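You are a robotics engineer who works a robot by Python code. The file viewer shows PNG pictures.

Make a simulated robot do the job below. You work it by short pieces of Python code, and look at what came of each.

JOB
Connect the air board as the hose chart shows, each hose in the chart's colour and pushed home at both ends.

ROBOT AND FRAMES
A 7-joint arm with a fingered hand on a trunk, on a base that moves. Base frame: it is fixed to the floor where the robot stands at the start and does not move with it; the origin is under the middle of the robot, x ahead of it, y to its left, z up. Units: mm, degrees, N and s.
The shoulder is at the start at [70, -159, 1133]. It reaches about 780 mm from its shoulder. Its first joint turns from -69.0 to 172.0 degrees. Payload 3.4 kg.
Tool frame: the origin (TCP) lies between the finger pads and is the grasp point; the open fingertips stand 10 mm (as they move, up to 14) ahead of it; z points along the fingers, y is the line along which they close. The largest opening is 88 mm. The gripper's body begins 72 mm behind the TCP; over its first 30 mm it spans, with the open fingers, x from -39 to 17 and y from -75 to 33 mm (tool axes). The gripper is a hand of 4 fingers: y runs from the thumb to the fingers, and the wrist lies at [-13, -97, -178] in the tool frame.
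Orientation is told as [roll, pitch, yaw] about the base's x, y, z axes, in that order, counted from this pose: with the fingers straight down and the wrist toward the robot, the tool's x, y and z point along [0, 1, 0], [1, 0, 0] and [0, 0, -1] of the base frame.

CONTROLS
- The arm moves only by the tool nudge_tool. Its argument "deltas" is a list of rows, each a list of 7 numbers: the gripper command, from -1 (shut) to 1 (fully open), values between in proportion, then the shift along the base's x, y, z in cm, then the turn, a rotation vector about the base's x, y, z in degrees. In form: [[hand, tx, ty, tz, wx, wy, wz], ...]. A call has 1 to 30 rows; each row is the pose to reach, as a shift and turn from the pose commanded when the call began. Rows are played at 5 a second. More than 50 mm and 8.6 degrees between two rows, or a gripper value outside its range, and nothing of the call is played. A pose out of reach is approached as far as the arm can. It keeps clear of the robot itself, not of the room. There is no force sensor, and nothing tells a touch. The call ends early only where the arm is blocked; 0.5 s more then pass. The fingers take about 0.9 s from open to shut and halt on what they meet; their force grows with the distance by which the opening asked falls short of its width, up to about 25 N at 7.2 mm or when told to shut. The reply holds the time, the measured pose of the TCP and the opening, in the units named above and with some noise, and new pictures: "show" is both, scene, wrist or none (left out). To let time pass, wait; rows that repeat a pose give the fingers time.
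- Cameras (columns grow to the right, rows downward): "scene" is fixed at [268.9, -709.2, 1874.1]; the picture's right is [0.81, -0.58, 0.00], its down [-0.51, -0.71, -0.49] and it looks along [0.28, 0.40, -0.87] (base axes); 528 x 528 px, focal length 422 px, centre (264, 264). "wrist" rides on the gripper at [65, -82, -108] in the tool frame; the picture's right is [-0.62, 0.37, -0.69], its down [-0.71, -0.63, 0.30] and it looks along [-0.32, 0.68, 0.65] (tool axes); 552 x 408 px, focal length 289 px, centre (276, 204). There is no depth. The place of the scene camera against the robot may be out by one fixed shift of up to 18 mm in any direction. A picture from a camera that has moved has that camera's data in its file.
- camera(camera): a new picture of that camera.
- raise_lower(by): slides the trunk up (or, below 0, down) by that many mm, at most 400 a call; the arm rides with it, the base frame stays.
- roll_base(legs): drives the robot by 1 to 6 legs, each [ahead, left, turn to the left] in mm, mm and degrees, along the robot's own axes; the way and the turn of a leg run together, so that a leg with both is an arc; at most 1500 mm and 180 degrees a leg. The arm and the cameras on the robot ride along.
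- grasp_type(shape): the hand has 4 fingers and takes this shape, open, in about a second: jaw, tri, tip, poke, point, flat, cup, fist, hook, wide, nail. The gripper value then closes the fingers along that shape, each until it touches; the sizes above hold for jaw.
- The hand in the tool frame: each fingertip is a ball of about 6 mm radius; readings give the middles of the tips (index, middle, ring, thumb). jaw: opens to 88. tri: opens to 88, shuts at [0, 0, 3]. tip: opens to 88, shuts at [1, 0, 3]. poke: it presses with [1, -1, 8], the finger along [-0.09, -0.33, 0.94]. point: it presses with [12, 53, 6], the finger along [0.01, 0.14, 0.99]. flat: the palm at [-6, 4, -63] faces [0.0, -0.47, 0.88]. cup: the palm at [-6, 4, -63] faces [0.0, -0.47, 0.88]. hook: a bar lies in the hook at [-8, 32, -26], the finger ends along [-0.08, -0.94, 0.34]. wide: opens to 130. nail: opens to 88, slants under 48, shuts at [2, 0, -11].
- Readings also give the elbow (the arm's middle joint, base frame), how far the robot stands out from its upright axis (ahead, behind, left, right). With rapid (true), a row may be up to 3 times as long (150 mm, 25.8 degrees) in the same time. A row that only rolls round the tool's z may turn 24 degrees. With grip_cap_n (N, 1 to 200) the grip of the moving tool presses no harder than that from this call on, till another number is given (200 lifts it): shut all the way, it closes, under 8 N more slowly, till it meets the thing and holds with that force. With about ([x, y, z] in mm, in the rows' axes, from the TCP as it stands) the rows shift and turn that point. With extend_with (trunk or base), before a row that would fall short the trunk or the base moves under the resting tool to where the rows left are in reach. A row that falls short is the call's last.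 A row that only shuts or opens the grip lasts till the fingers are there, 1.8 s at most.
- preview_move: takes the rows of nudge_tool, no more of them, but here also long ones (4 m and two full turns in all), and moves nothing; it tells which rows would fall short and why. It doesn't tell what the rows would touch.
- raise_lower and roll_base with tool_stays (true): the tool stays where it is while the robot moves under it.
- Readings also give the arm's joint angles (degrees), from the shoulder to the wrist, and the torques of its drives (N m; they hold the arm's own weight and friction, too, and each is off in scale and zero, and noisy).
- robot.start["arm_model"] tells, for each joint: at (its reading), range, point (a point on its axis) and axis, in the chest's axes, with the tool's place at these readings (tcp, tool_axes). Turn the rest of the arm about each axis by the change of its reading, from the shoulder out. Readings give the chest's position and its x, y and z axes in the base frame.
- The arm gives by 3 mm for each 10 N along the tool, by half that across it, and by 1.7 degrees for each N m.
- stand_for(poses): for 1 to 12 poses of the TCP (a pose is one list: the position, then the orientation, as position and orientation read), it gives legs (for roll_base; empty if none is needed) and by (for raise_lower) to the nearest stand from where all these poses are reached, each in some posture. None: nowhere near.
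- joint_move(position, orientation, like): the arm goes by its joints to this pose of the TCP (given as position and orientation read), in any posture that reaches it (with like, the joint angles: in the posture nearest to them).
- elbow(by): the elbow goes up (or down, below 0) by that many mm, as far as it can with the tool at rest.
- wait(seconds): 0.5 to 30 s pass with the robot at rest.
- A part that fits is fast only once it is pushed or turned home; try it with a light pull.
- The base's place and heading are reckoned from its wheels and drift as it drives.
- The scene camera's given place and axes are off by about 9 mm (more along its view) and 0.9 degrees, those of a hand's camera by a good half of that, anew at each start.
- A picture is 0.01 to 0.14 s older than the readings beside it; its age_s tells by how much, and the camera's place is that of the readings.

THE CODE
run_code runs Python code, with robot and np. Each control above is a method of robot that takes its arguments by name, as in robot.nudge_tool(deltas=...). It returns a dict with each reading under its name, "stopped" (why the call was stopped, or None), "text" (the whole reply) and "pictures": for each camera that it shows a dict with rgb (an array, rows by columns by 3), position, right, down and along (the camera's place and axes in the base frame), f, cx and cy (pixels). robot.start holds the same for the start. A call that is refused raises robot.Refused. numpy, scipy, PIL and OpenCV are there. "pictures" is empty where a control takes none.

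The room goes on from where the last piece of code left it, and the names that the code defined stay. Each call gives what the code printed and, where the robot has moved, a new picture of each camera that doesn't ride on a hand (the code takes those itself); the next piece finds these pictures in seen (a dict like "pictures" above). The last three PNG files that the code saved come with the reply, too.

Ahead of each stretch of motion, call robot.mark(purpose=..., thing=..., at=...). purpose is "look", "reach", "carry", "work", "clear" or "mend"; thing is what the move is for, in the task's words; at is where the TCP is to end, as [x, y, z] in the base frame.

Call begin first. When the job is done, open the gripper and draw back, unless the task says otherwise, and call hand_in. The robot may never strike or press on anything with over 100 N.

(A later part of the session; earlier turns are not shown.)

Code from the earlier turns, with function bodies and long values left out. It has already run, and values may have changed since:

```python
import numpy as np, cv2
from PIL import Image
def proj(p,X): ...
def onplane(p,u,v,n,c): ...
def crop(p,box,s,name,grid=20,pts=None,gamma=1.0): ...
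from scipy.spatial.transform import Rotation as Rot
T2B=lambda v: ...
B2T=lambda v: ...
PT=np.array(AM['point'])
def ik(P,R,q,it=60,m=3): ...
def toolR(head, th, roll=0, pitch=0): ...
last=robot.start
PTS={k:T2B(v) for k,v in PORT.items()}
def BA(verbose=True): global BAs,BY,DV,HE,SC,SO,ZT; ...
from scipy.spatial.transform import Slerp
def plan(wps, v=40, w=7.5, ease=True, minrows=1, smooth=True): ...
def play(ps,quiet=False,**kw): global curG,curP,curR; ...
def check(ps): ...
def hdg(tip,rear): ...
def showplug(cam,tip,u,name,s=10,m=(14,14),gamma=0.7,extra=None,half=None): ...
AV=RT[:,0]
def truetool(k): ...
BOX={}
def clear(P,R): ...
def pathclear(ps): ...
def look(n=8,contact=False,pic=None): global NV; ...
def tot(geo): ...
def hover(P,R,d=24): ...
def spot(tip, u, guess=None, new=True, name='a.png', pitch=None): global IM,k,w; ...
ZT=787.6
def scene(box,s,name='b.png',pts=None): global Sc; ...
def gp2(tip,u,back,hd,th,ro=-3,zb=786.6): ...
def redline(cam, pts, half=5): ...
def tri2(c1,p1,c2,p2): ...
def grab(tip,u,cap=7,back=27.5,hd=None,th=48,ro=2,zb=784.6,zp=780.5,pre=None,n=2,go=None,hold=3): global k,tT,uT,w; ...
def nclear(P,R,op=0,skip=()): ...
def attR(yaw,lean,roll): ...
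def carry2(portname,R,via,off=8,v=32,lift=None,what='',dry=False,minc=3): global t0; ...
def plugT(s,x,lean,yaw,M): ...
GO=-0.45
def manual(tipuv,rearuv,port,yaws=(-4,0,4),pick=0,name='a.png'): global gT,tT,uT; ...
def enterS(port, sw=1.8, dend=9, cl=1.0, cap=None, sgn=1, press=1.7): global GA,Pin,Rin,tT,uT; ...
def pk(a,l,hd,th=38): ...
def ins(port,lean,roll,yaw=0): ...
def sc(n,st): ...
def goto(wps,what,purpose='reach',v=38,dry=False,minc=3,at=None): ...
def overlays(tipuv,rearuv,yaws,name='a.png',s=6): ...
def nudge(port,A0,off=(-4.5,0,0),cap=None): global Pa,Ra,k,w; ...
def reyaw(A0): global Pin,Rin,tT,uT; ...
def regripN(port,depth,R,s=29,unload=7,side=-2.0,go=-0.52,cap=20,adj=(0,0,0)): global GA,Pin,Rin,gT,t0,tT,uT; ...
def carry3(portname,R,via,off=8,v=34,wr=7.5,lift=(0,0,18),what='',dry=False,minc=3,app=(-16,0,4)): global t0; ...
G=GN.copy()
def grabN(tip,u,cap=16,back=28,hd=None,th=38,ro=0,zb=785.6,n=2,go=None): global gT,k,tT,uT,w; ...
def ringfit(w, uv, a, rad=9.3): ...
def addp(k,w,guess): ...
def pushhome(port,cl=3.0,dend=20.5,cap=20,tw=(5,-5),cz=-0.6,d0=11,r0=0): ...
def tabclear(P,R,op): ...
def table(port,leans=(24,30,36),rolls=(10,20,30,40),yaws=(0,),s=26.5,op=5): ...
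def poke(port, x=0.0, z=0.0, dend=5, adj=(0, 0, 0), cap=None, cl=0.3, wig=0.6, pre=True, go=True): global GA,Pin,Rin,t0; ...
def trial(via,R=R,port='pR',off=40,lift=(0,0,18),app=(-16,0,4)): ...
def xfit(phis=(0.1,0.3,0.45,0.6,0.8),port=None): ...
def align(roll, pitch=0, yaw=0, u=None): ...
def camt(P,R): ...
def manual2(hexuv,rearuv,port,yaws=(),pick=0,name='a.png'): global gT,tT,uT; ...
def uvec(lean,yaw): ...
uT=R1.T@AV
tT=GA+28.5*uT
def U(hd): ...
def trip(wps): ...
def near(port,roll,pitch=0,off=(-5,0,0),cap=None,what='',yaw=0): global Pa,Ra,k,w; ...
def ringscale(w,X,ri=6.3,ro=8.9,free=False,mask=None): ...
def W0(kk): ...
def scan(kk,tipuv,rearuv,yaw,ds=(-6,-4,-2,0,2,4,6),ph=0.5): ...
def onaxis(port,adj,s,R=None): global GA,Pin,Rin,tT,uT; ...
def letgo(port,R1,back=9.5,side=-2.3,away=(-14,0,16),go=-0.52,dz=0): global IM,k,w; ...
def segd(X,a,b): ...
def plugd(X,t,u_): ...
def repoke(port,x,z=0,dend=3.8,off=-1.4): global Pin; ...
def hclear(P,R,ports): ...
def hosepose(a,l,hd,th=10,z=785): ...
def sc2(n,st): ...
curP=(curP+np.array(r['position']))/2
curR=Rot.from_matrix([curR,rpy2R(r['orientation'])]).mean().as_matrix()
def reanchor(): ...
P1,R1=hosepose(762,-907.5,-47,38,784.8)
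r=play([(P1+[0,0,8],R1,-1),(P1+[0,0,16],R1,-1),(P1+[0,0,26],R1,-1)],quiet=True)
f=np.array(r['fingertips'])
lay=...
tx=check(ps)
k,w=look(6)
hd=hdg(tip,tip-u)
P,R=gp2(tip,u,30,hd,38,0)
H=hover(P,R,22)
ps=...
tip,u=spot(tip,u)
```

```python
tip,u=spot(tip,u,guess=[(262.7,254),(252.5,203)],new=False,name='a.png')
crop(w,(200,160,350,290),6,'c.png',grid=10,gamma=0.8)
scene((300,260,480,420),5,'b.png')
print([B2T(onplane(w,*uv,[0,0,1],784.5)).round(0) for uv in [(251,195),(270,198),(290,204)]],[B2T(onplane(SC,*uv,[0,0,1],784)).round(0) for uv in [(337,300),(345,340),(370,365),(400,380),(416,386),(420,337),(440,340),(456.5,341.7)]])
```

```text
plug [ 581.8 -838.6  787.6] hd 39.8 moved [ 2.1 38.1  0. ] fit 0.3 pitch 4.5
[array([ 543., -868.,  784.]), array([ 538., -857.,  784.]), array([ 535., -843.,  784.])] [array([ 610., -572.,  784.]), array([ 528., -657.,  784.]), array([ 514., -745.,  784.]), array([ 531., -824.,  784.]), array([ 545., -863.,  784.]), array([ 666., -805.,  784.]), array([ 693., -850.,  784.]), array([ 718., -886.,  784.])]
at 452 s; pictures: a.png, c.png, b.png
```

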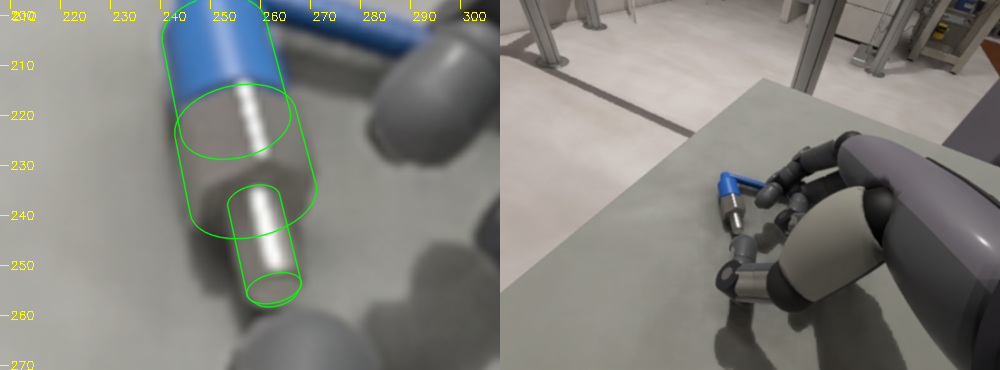

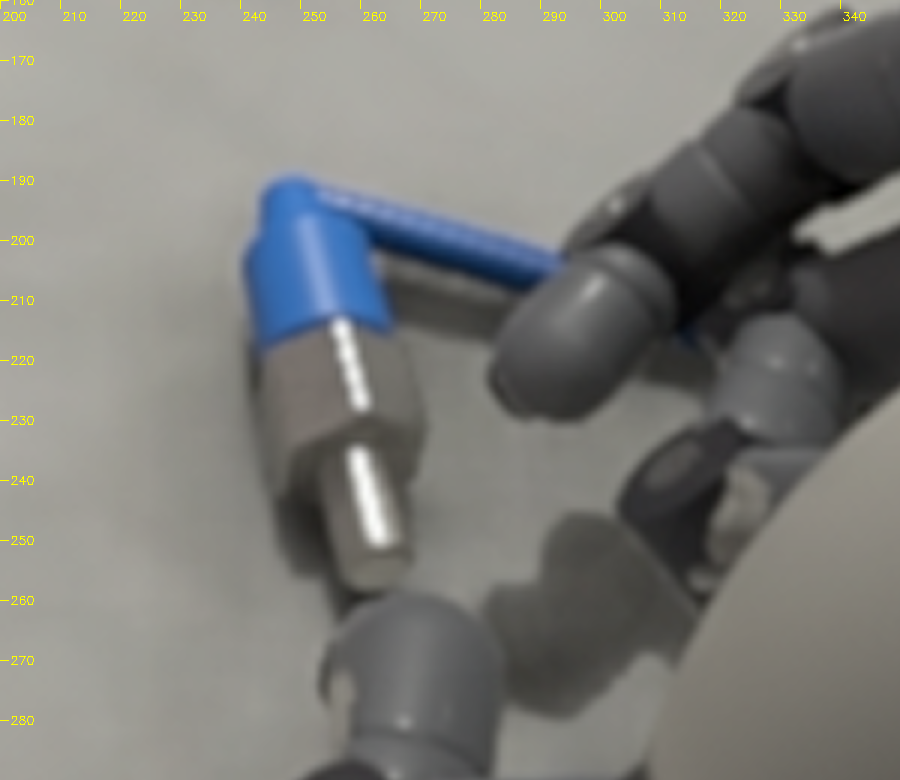

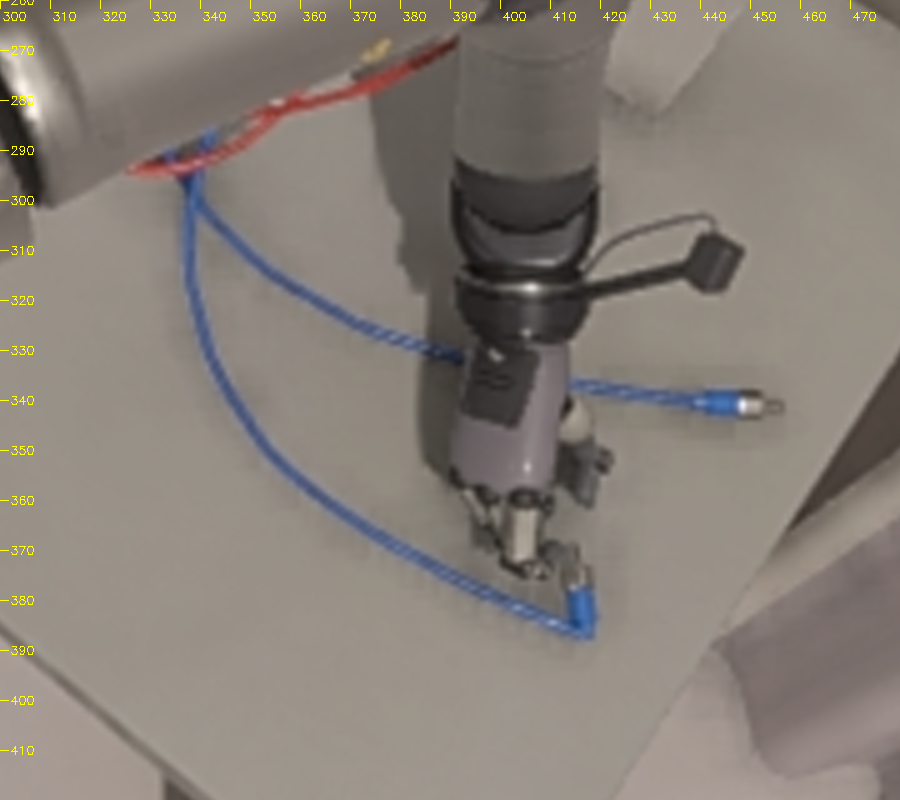

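```python
hd=38;P,R=gp2(tip,u,29.5,hd,38,2)
G_=curP+curR@G;Ge=P+R@G
def atG(Gp,R,g): return (Gp-R@G,R,g)
A=[atG(G_+[0,0,26],toolR(-72,36,0),GO),atG((G_+Ge)/2+[0,0,45],toolR(-20,34,0),GO),atG(Ge+T2B([-12,-10,40]),toolR(25,37,1),GO),(hover(P,R,26),R,GO)]
Rp=attR(0,24,-26);Pp=PTS['pL']-(50+29)*AV-Rp@G
Cc=[(P,R,-1),(P+[0,0,20],R,-1),(T2B([555,-790,900]),toolR(25,42,0),-1),(T2B([600,-630,1005]),toolR(8,38,-8),-1),(T2B([660,-460,1015]),attR(2,30,-22),-1),(Pp,Rp,-1)]
print(trip(A));tr=trip(A+Cc);print(tr);ps=plan(A,v=38);print(min(hclear(p,r,['cR'])[0][1:] for p,r,g in ps))
if 'fall short' not in tr[3]:
    goto(A,'free plug of the blue hose from 4A',at=P)
    tip,u=spot(tip,u)
```

```text
(18, (87.8, 'wrist', 'disc'), (199.9, 'thMCP', 'disc'), 'every row is in reach')
(35, (48.1, 'cam', 'gripper'), (47.9, 'ixMid', 'pR'), 'would fall short: row 13, 14, 15, 16, 17, 18 (row 13: joint 4 at its end (1 is at the shoulder); short by 69.0 mm and 7.0 degrees; another posture of the arm reaches the ')
(8.5, 'wrist', 'hose')
at 452 s; pictures: scene
```

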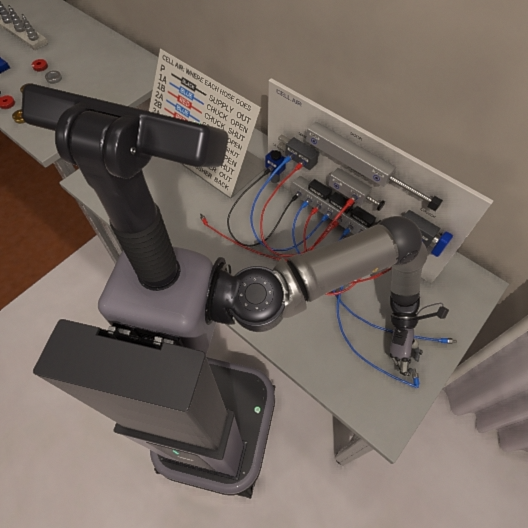

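```python
via=[([580,-800,890],toolR(15,38,0)),([640,-660,1000],toolR(-12,32,-8)),([685,-480,1015],attR(-6,28,-22))]
Cc=[(P,R,-1),(P+[0,0,20],R,-1)]+[(T2B(p),r_,-1) for p,r_ in via]+[(Pp,Rp,-1)]
tr=trip(A+Cc);print(tr)
if 'fall short' not in tr[3]:
    goto(A,'free plug of the blue hose from 4A',at=P)
    tip,u=spot(tip,u)
```

```text
(35, (48.1, 'cam', 'gripper'), (47.9, 'ixMid', 'pR'), 'would fall short: row 13, 14, 15, 16, 17 (row 13: joint 4 at its end (1 is at the shoulder); short by 45.0 mm and 7.0 degrees; another posture of the arm reaches the last')
at 452 s; pictures: scene
```

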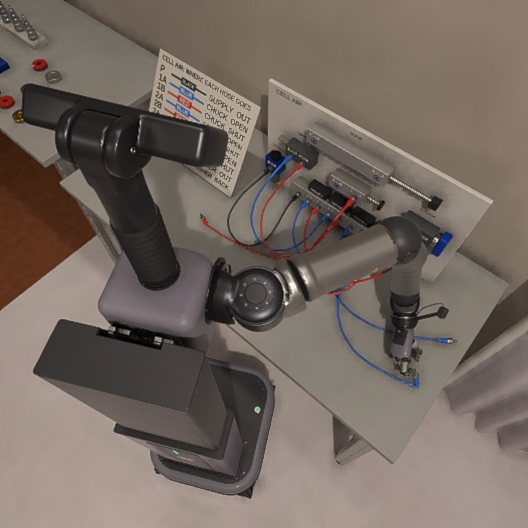

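```python
def chestpose(P,R):
    Rc_=np.array(last['chest axes']).T;return Rc_.T@(P-np.array(last['chest position'])),Rc_.T@R
def track(ps,q=None,pr=True):
    q=np.array(last['joint angles']) if q is None else q;out=[]
    for P_,R_,g in ps:
        q,ep,er,pt=ik(*chestpose(P_,R_),q,it=14);out.append((q.copy(),ep,np.linalg.norm(pt[5]-pt[1])))
        if pr: print(B2T(P_).round(0),q.round(0),round(ep,1),round(np.linalg.norm(pt[5]-pt[1])))
    return out
ps=plan(A+Cc,v=38);o=track(ps[16:])
print(B2T(np.array(last['chest position'])+np.array(last['chest axes']).T@PT[1]))
```

```text
[ 552. -864.  802.] [100.  71. -44.  99. -45.  75.  80.] 0.0 414
[ 561. -855.  780.] [ 99.  75. -37.  95. -49.  70.  76.] 0.0 430
[ 565. -848.  806.] [103.  68. -45. 102. -43.  75.  79.] 0.0 404
[ 570. -831.  836.] [109.  59. -51. 114. -34.  76.  82.] 0.0 360
[ 576. -814.  866.] [115.  51. -55. 124. -26.  75.  84.] 0.0 318
[ 582. -795.  894.] [120.  42. -56. 133. -17.  72.  85.] 0.0 280
[ 594. -768.  916.] [124.  31. -52. 140.  -5.  65.  85.] 0.0 249
[ 606. -740.  937.] [128.  19. -47. 141.   9.  55.  84.] 29.4 245
[ 618. -712.  959.] [132.   6. -41. 141.  26.  42.  80.] 44.4 245
[ 629. -685.  981.] [133.  -9. -37. 141.  48.  27.  70.] 31.8 245
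[ 641. -656. 1000.] [120. -20. -46. 141.  58.  -4.  79.] 81.0 245
[ 650. -620. 1003.] [125. -20. -37. 139.  13. -16. 128.] 113.1 253
[ 659. -584. 1006.] [136. -20. -24. 134. -39. -26. 169.] 56.5 277
[ 668. -549. 1009.] [139. -20. -15. 129. -45. -37. 169.] 38.1 300
[ 677. -513. 1012.] [140. -20.  -9. 122. -46. -48. 169.] 26.7 327
[ 686. -478. 1013.] [138. -20.  -5. 115. -47. -58. 169.] 19.1 357
[ 700. -449.  994.] [132. -20.  -3. 106. -48. -64. 169.] 14.5 390
[ 713. -420.  975.] [125. -20.  -2.  96. -49. -70. 169.] 9.0 424
[ 719. -407.  966.] [122. -20.  -1.  92. -50. -73. 169.] 5.6 439
[ 323.80347605 -535.62718288 1188.78089   ]
at 452 s; pictures: none, as the robot has not moved
```

```python
cands=[[([600,-830,860],toolR(5,34,0)),([650,-770,940],toolR(-25,30,0)),([685,-660,1005],toolR(-28,28,-6)),([700,-500,1015],attR(-12,26,-20))],
       [([600,-830,850],toolR(0,36,0)),([630,-770,925],toolR(-35,34,0)),([660,-660,1000],toolR(-38,32,-4)),([690,-500,1015],attR(-15,28,-20))],
       [([610,-830,850],toolR(10,30,0)),([665,-770,935],toolR(-12,24,0)),([700,-660,1005],toolR(-16,22,-6)),([710,-500,1015],attR(-8,24,-20))]]
for via in cands:
    Cc=[(P,R,-1),(P+[0,0,20],R,-1)]+[(T2B(p),r_,-1) for p,r_ in via]+[(Pp,Rp,-1)]
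    ps=plan(A+Cc,v=38);o=track(ps[16:],pr=False);print(trip(A+Cc),min(x[2] for x in o),round(max(x[1] for x in o),1),o[-1][0].round(),min(hclear(p,r,['cR','cL','pR'])[i][1:] for p,r,g in ps[18:] for i in range(3)))
```

```text
(38, (45.5, 'cam', 'door'), (45.0, 'ixDIP', 'pR'), 'every row is in reach') 299.33613558969 40.0 [122. -20.  -1.  92. -50. -73. 169.] (26.4, 'ixDIP', 'hose')
(40, (48.1, 'cam', 'door'), (46.5, 'ixDIP', 'pR'), 'every row is in reach') 301.8070993513345 41.4 [122. -20.  -1.  92. -50. -73. 169.] (26.8, 'ixDIP', 'hose')
(37, (37.6, 'cam', 'door'), (43.4, 'ixDIP', 'pR'), 'every row is in reach') 313.4537871398767 36.9 [122. -20.  -1.  92. -50. -73. 169.] (26.1, 'thIP', 'hose')
at 452 s; pictures: scene
```

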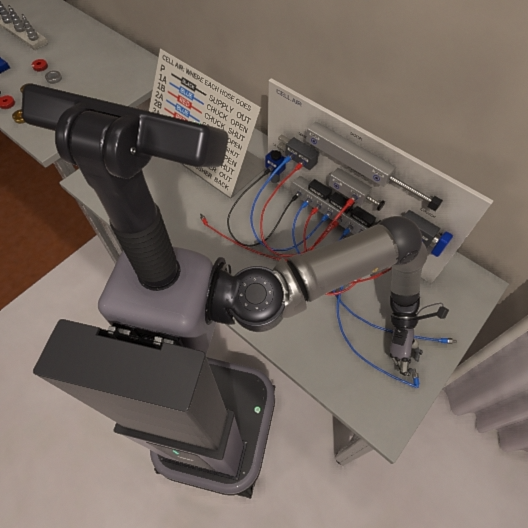

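```python
goto(A,'free plug of the blue hose from 4A',at=P)
tip,u=spot(tip,u)
```

```text
18 rows (87.8, 'wrist', 'disc') (199.9, 'thMCP', 'disc') every row is in reach
t 457.0 tcp [ 552.  -861.3  797.4] err [0.7 2.3 0.3] 0.4 gap 23.8 q [96, 71, -41, 97, -47, 77, 80]
plug [ 582.8 -838.   787.6] hd 40.6 moved [1.  0.6 0. ] fit 0.17 pitch 0.7
at 457 s; pictures: scene, a.png
```

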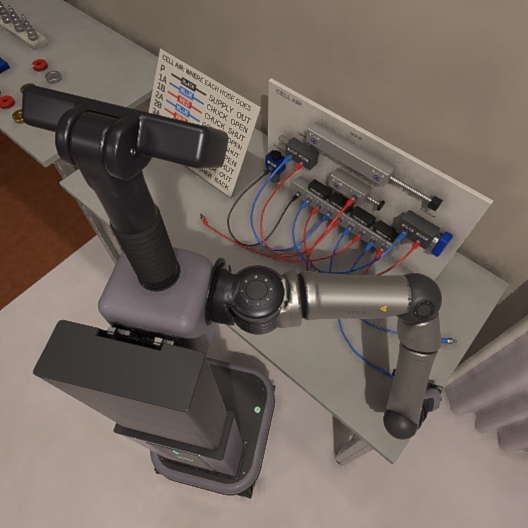

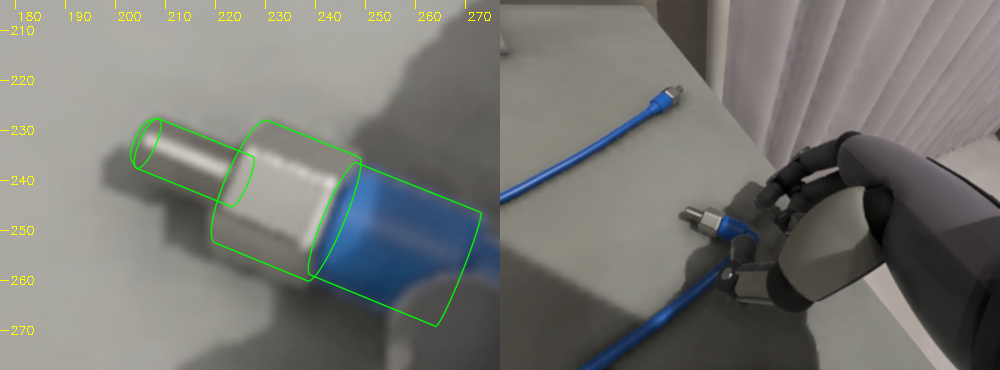

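```python
curP=curP+T2B([-0.2,1.4,0])
if grabN(tip,u,cap=18,back=29.5,ro=2.5,zb=785.8):
    ok=False
    for via in ([([600,-830,860],toolR(14,36,0)),([655,-770,940],toolR(-8,30,0)),([690,-660,1005],toolR(-14,28,-6)),([705,-500,1015],attR(-6,27,-20))],cands[0]):
        ps=carry3('pL',Rp,via,off=50,dry=True)
        if 'fall short' not in check(ps): ok=True;break
    if ok:
        carry3('pL',Rp,via,off=50,what='free plug of the blue hose from 4A',app=(-8,-14,10))
        k,w=look(10);Image.fromarray(cv2.resize(w['rgb'],None,fx=1.8,fy=1.8,interpolation=cv2.INTER_CUBIC)).save('c.png')
        Pa,Ra=truetool(k);showplug(w,Pa+Ra@tT,Ra@uT,'a.png',s=9,half=(56,48),gamma=0.6)
        print({p:proj(w,PTS[p]).round(1) for p in ('pL','pR','dR','gR')},last['fingertips'],B2T(last['elbow']))
        scene((220,150,480,390),4,'b.png')
```

```text
defl [-0.2 -1.8  1.3] [  2.9   6.3 -11.1] [  1.6 -12.5 -12.1]
21 rows (49.7, 'cam', 'gripper') (47.8, 'ixMid', 'pR') every row is in reach
21 rows (49.7, 'cam', 'gripper') (47.8, 'ixMid', 'pR') every row is in reach
t 466.9 tcp [ 716.7 -409.3  968.1] err [-1.2  0.7  1.3] 0.3 gap 4.2 q [122, -11, 9, 93, 118, 80, -3]
held
{'pL': array([138.5, 159.8]), 'pR': array([193.8, 143.8]), 'dR': array([282.6,   0.2]), 'gR': array([-579.8,  282.9])} [[5.2, 5.4, -9.9], [-6.2, -1.2, -50.1], [-21.1, -3.1, -56.2], [-1.2, -12.0, -11.5]] [ 512.79602892 -367.7843019  1313.1       ]
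at 467 s; pictures: scene, c.png, a.png, b.png
```

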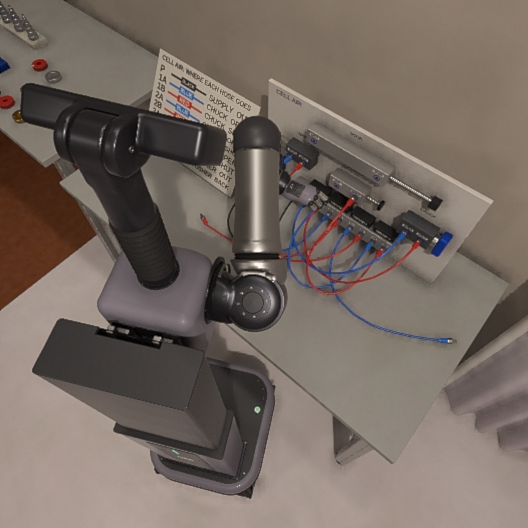

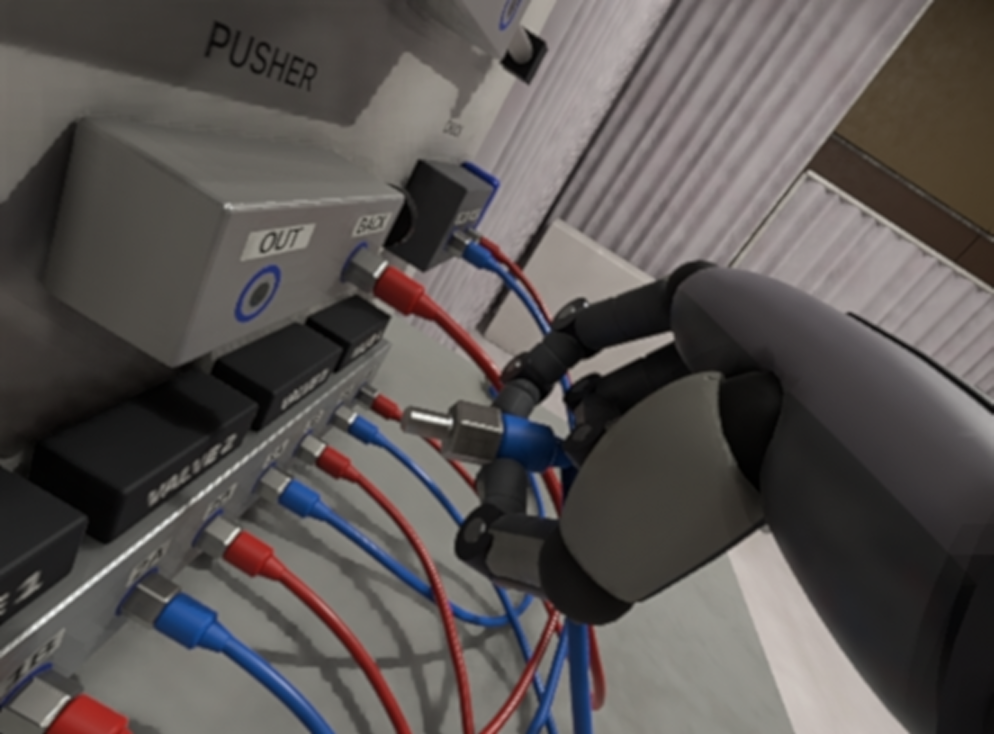

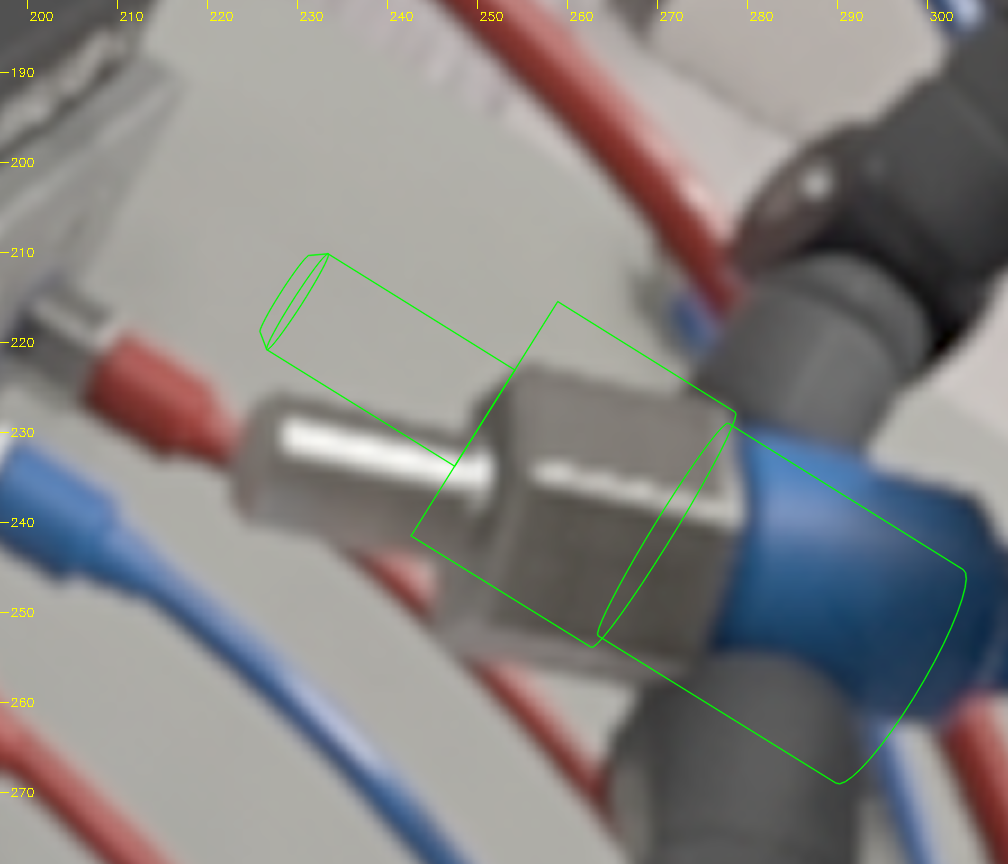

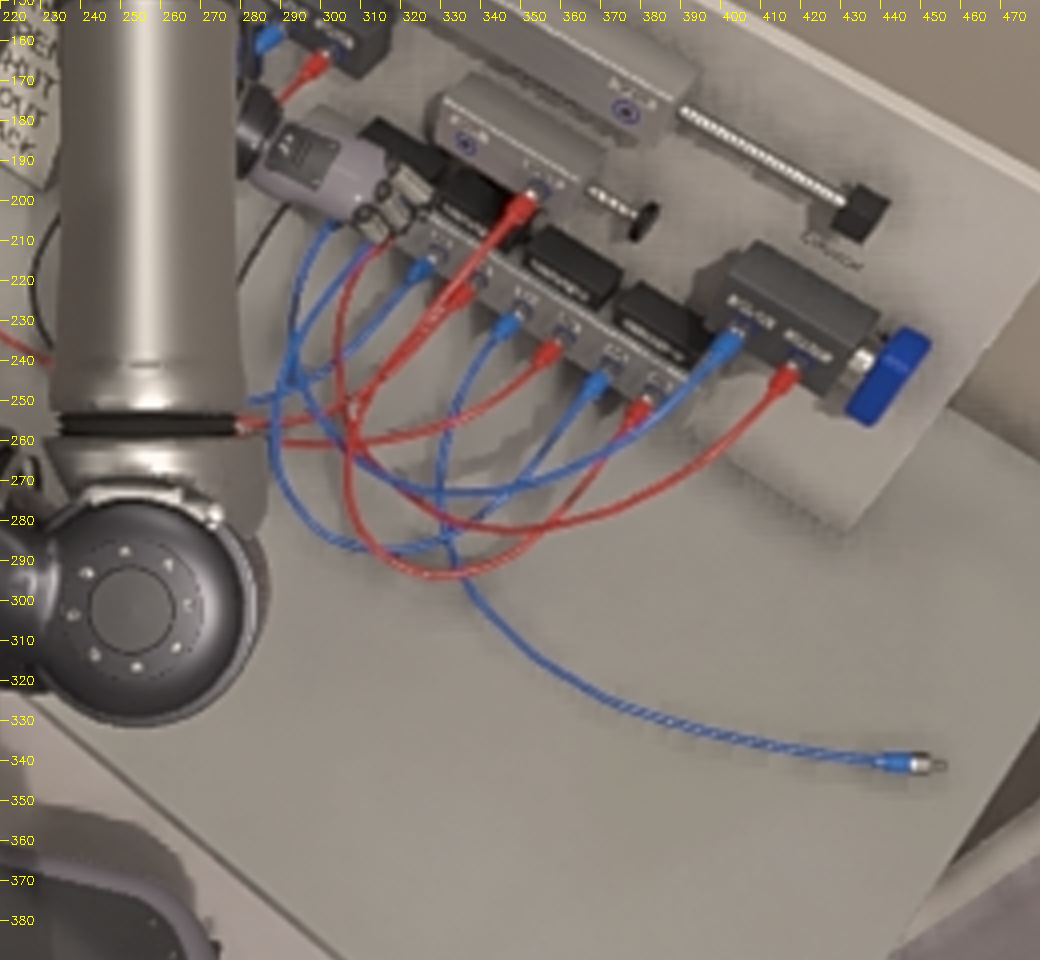

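```python
k50=k
print(ringfit(w,np.array([143,163.]),B2T(PTS['pL'])[0]),ringfit(w,np.array([198,146.]),B2T(PTS['pR'])[0]))
addp(k,w,{'pL':(143,163),'dR':(283,6)});reanchor()
crop(w,(215,195,335,285),9,'b.png',grid=10,gamma=0.55)
manual(np.array([224.7,232.7]),np.array([302.5,250]),'pL',yaws=(6,12,18,24),pick=15)
xfit(phis=(0.1,0.5,0.9),port='pL')
```

```text
(array([143.89672641, 163.24857927]), np.float64(0.9166518835209692)) (array([197.16609297, 145.01264806]), np.float64(0.6001312176981821))
pL [5.3 3.7] 0.07; dR [1.4 4.9] 0.65; {'pL': [792.2, -402.6, 976.0], 'dR': [792.6, -502.4, 1081.1]} [ 0.35  0.16  0.22 -0.   -0.01  0.02]
shift at cL [ 2.   9.2 -0.1] at dL [-1.4  9.2  0. ] yaw 15.34 [-4.4  5.2  1.  -3.5  2.1  0.6] [ 0.35  0.16  0.22 -0.   -0.01  0.02]
yaw 6 s,x,lean [27.9  2.3 47.6] [ 0.8 -0.1 -0.7 -0.1] tip-port [-50.1  -0.7  -9.3] [ 0.91 -0.08 -0.4 ]
yaw 12 s,x,lean [27.6  2.3 40.3] [-0.5  0.   0.5  0.2] tip-port [-49.9   3.4  -7.3] [ 0.94  0.07 -0.33]
yaw 18 s,x,lean [27.6  2.4 31.3] [-0.6 -0.1  0.6  0.4] tip-port [-50.3   7.8  -4.5] [ 0.94  0.23 -0.24]
yaw 24 s,x,lean [28.   2.9 22.4] [ 0.4  0.2 -0.4 -0.4] tip-port [-51.1  12.4  -1.6] [ 0.91  0.38 -0.15]
yaw 15 s,x,lean [27.6  2.3 35.9] [-0.7 -0.1  0.7  0.3] tip-port [-50.    5.6  -6. ] [ 0.95  0.15 -0.29]
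0.1 0.45 [-50.1   8.9  -3.6] [ 0.924  0.341 -0.172] yaw 22.5 lean 24.6 [  0.23  -0.36   0.22 -13.07   0.12]
0.5 0.32 [-50.2   9.3  -3.4] [ 0.916  0.367 -0.164] yaw 23.7 lean 23.4 [  0.2   -0.49   0.7  -14.65   0.28]
0.9 0.45 [-50.1   8.8  -3.7] [ 0.923  0.337 -0.185] yaw 22.6 lean 25.5 [  0.21  -0.5    0.75 -12.48   1.14]
at 467 s; pictures: b.png, a.png
```

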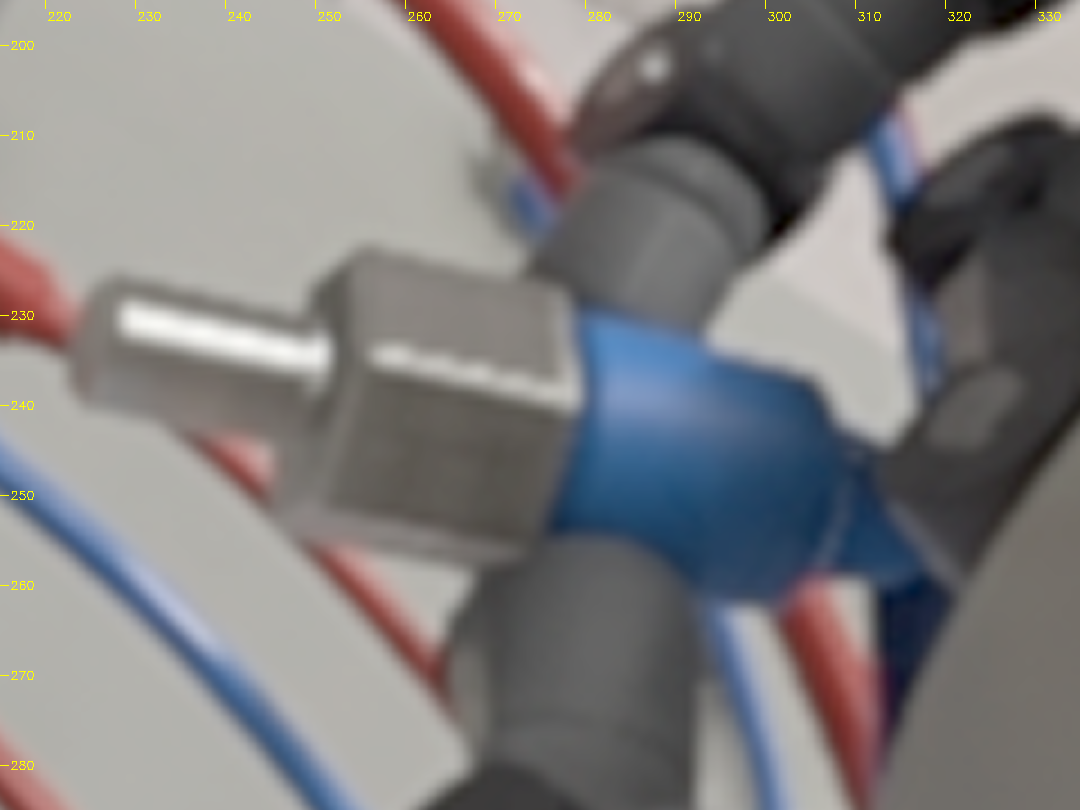

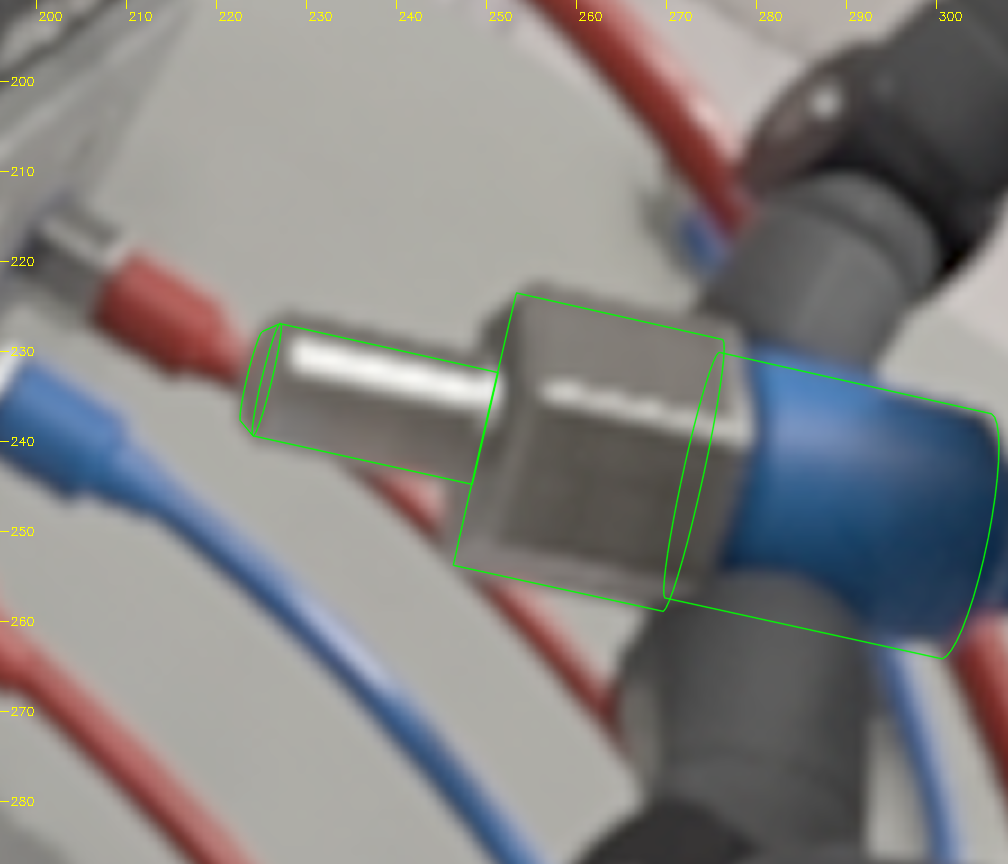

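```python
manual(np.array([224.9,232.6]),np.array([303,249.3]),'pL',yaws=(21,),pick=24)
xfit(phis=(0.3,),port='pL')
print({b:(np.round(BOX[b][0]).tolist(),np.round(BOX[b][1]).tolist()) for b in ('door','gripper','pusher')})
for yw in (16,12,8):
  for roll in (-24,-27,-30):
    for pitch in (0,4):
        Rr=align(roll,pitch,yw);Pq=PTS['pL']+2*AV-Rr@tT;print(yw,roll,pitch,clear(Pq,Rr),camt(Pq,Rr),hclear(Pq,Rr,['gR'])[0],nclear(Pq,Rr))
```

```text
yaw 21 s,x,lean [27.6  3.  27.6] [-0.3 -0.1  0.3  0.2] tip-port [-50.6  10.1  -3. ] [ 0.93  0.3  -0.2 ]
yaw 24 s,x,lean [27.9  3.4 23.2] [ 0.3  0.1 -0.3 -0.3] tip-port [-51.1  12.4  -1.5] [ 0.91  0.37 -0.16]
0.3 0.34 [-50.3  12.7  -1.4] [ 0.912  0.385 -0.145] yaw 24.2 lean 21.9 [ 0.84 -0.04 -0.4  -1.08  0.29]
{'door': ([794.0, -525.0, 1062.0], [850.0, -286.0, 1108.0]), 'gripper': ([791.0, -312.0, 972.0], [848.0, -226.0, 1021.0]), 'pusher': ([794.0, -488.0, 956.0], [850.0, -378.0, 1004.0])}
16 -24 0 (-5.9, 'cam', 'door') [ 799. -286. 1052.] ('gR', 27.0, 'w2', 'hose') (17.9, 'ixMid', 'pR')
16 -24 4 (-8.2, 'cam', 'door') [ 791. -288. 1055.] ('gR', 26.4, 'w2', 'hose') (15.0, 'ixMid', 'pR')
16 -27 0 (0.7, 'cam', 'door') [ 799. -282. 1046.] ('gR', 21.1, 'w2', 'hose') (18.4, 'thIP', 'pusher')
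16 -27 4 (-2.2, 'cam', 'door') [ 791. -284. 1049.] ('gR', 20.7, 'w2', 'hose') (16.9, 'ixMid', 'pR')
16 -30 0 (3.2, 'cam', 'gripper') [ 799. -279. 1040.] ('gR', 15.2, 'w2', 'hose') (18.4, 'thIP', 'pusher')
16 -30 4 (4.7, 'cam', 'door') [ 791. -280. 1043.] ('gR', 14.9, 'w2', 'hose') (18.5, 'thTip', 'pusher')
12 -24 0 (-6.1, 'cam', 'door') [ 804. -287. 1053.] ('gR', 23.2, 'w2', 'hose') (16.6, 'thIP', 'pusher')
12 -24 4 (-9.0, 'cam', 'door') [ 796. -288. 1055.] ('gR', 22.5, 'w2', 'hose') (16.9, 'thIP', 'pusher')
12 -27 0 (0.3, 'cam', 'door') [ 804. -283. 1046.] ('gR', 17.3, 'w2', 'hose') (16.6, 'thIP', 'pusher')
12 -27 4 (-2.8, 'cam', 'door') [ 796. -284. 1049.] ('gR', 16.6, 'w2', 'hose') (16.9, 'thIP', 'pusher')
12 -30 0 (3.5, 'cam', 'gripper') [ 804. -279. 1040.] ('gR', 11.4, 'w2', 'hose') (16.6, 'thIP', 'pusher')
12 -30 4 (4.1, 'cam', 'door') [ 796. -280. 1043.] ('gR', 10.7, 'w2', 'hose') (16.9, 'thIP', 'pusher')
8 -24 0 (-6.6, 'cam', 'door') [ 809. -287. 1053.] ('gR', 19.9, 'w2', 'hose') (14.8, 'thIP', 'pusher')
8 -24 4 (-9.5, 'cam', 'door') [ 801. -289. 1056.] ('gR', 18.9, 'w2', 'hose') (15.0, 'thIP', 'pusher')
8 -27 0 (-0.3, 'cam', 'door') [ 809. -284. 1047.] ('gR', 13.9, 'w2', 'hose') (14.8, 'thIP', 'pusher')
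8 -27 4 (-3.4, 'cam', 'door') [ 801. -285. 1050.] ('gR', 13.0, 'w2', 'hose') (15.0, 'thIP', 'pusher')
8 -30 0 (4.0, 'cam', 'gripper') [ 809. -280. 1041.] ('gR', 8.0, 'w2', 'hose') (14.8, 'thIP', 'pusher')
8 -30 4 (3.5, 'cam', 'door') [ 801. -281. 1044.] ('gR', 7.1, 'w2', 'hose') (15.0, 'thIP', 'pusher')
at 467 s; pictures: a.png
```

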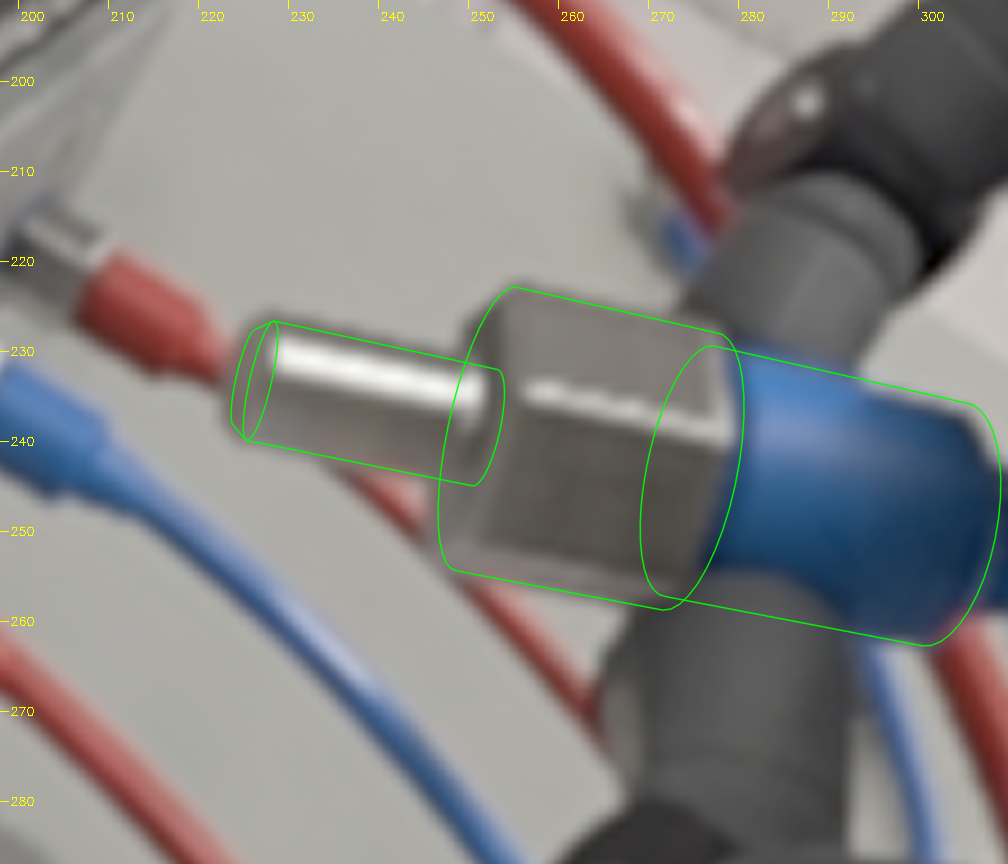

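```python
near('pL',-29.5,1.5,off=(-14,0,0),what='free plug of the blue hose from 4A',yaw=12)
Image.fromarray(cv2.resize(w['rgb'],None,fx=1.5,fy=1.5,interpolation=cv2.INTER_CUBIC)).save('c.png')
q,e=ringfit(w,proj(w,PTS['pL']),B2T(PTS['pL'])[0]);X_,e2=tri2(W0(k50),(143.85,163.35),W0(k),q);print(q,e,B2T(X_),e2)
xfit(phis=(0.3,),port='pL')
```

```text
4 (5.6, 'cam', 'gripper') (24.9, 'ixDIP', 'pR') home (4.3, 'cam', 'board') (6.5, 'thIP', 'pusher') [ 812. -281. 1041.]
t 468.1 tcp [ 751.7 -419.3  967.3] err [-1.  -0.8  0.6] 0.5 gap 5.2 q [113, -10, 4, 76, 122, 89, -3]
[2.3, 5.9, -10.2] [0.2, -12.6, -12.1] [-14.6  -0.9  -0.5] [ 0.98  0.2  -0.08] cam [ 782.2 -288.4 1037.3] port px [193.5 220.4]
[194.35534174 219.82686182] 0.5622689659825139 [ 792.04555959 -403.26264268  975.7369333 ] 0.4653380508821963
0.3 0.55 [-14.   -4.3   0.3] [ 0.999 -0.021  0.035] yaw 9.7 lean 23.6 [  0.47   1.3  -12.03   7.93   0.69]
at 468 s; pictures: scene, a.png, b.png, c.png
```

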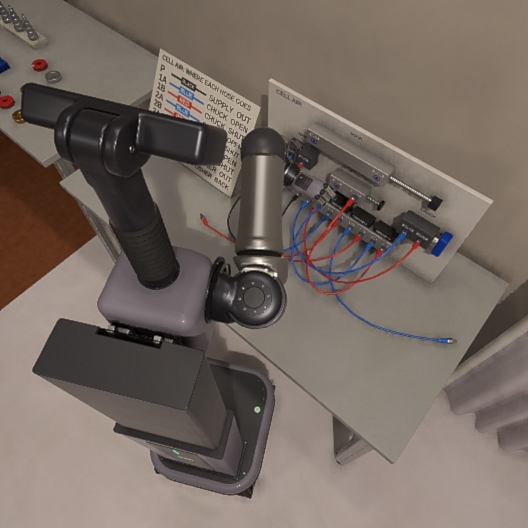

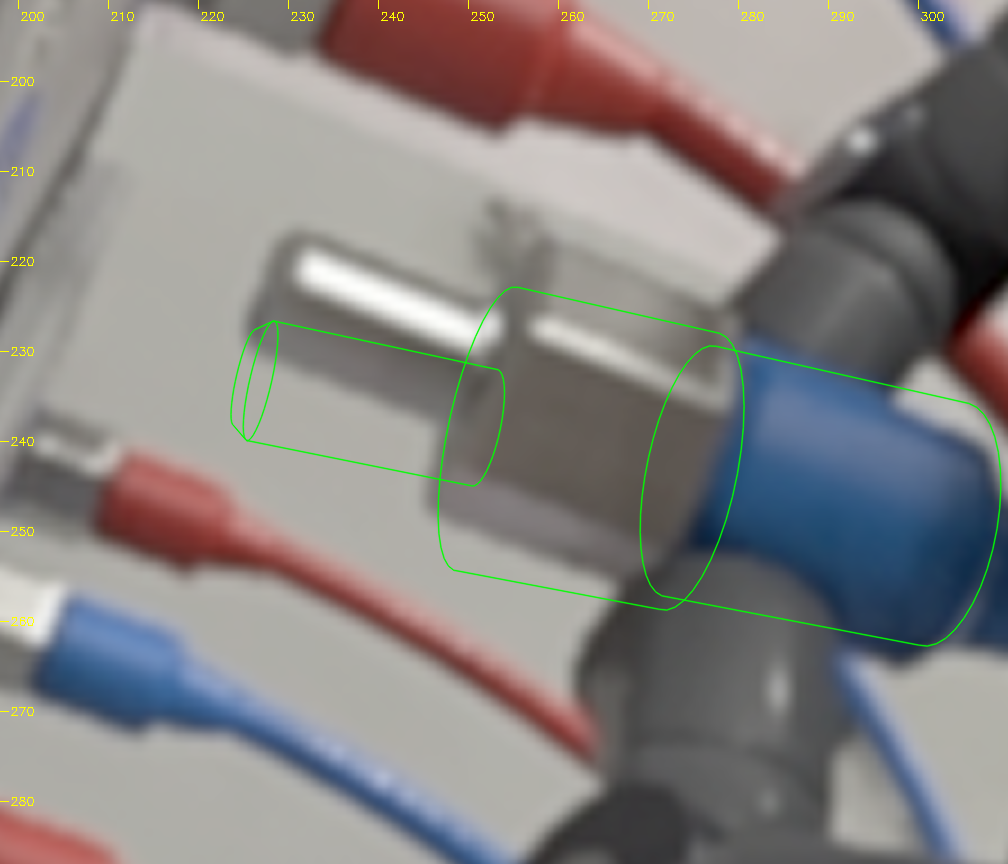

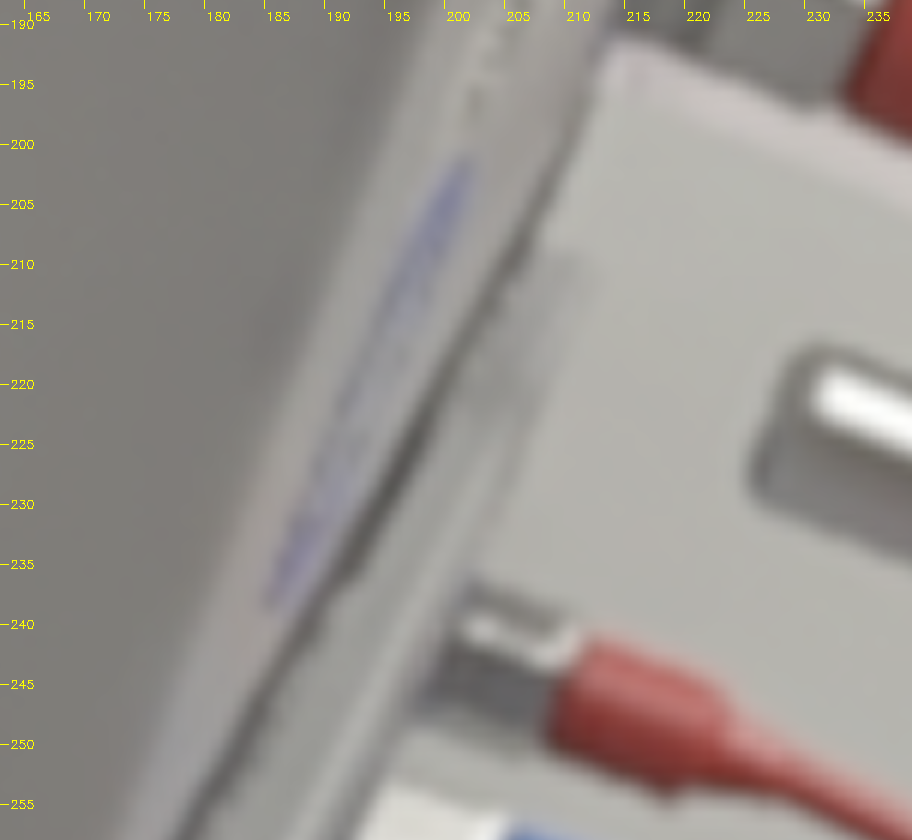

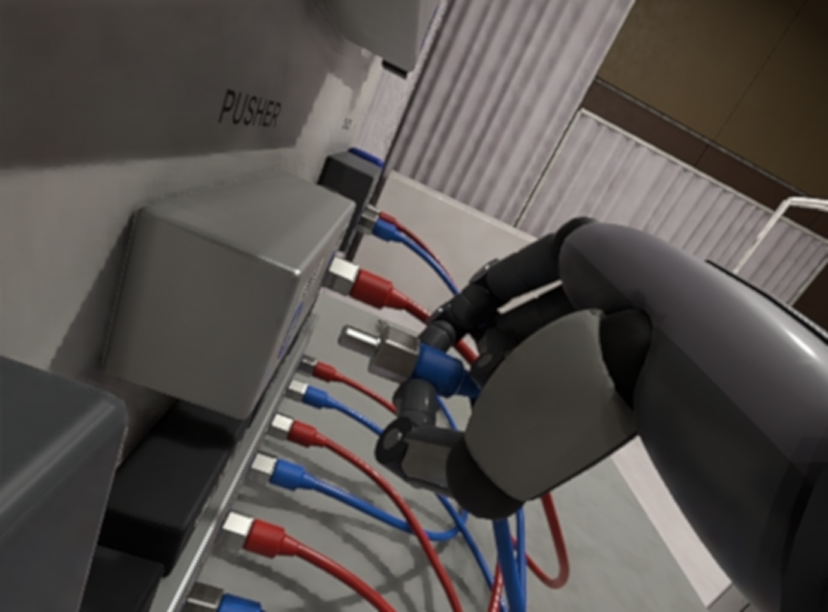

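```python
crop(w,(215,195,335,285),9,'b.png',grid=10,gamma=0.55)
manual(np.array([227.2,223]),np.array([301.3,252.5]),'pL',yaws=(6,9,15),pick=12)
xfit(phis=(0.1,0.3,0.6),port='pL')
print(ringscale(W0(k50),PTS['pL'])[0],B2T(ringscale(W0(k50),PTS['pL'])[2]))
```

```text
yaw 6 s,x,lean [29.   3.2 33. ] [-0.8 -0.2  0.7  0.4] tip-port [-13.7 -10.9  -0.7] [ 0.99 -0.15 -0.08]
yaw 9 s,x,lean [29.   3.2 28.5] [-0.8 -0.3  0.8  0.6] tip-port [-13.6  -8.5   0.5] [ 1.   -0.07 -0.03]
yaw 15 s,x,lean [29.4  3.4 19.8] [-0.1 -0.1  0.1  0.2] tip-port [-13.7  -3.5   3. ] [0.99 0.09 0.05]
yaw 12 s,x,lean [29.1  3.2 24. ] [-0.6 -0.3  0.6  0.5] tip-port [-13.6  -6.    1.8] [1.   0.01 0.01]
0.1 0.36 [-13.6  -6.    2. ] [1.    0.014 0.025] yaw 11.8 lean 23.1 [-0.04  0.02 -0.72 -0.64  0.28]
0.3 0.36 [-13.6  -6.1   2. ] [1.    0.006 0.021] yaw 11.5 lean 23.5 [-0.04  0.03 -0.71 -0.1   0.28]
0.6 0.33 [-13.5  -5.9   2.1] [1.    0.025 0.017] yaw 12.5 lean 23.2 [ 0.11 -0.21 -0.06 -0.96  0.44]
[-1.1266733  -0.61156088  1.01739115  1.53238928] [ 792.21662885 -403.70831874  975.35275134]
at 468 s; pictures: b.png, a.png
```

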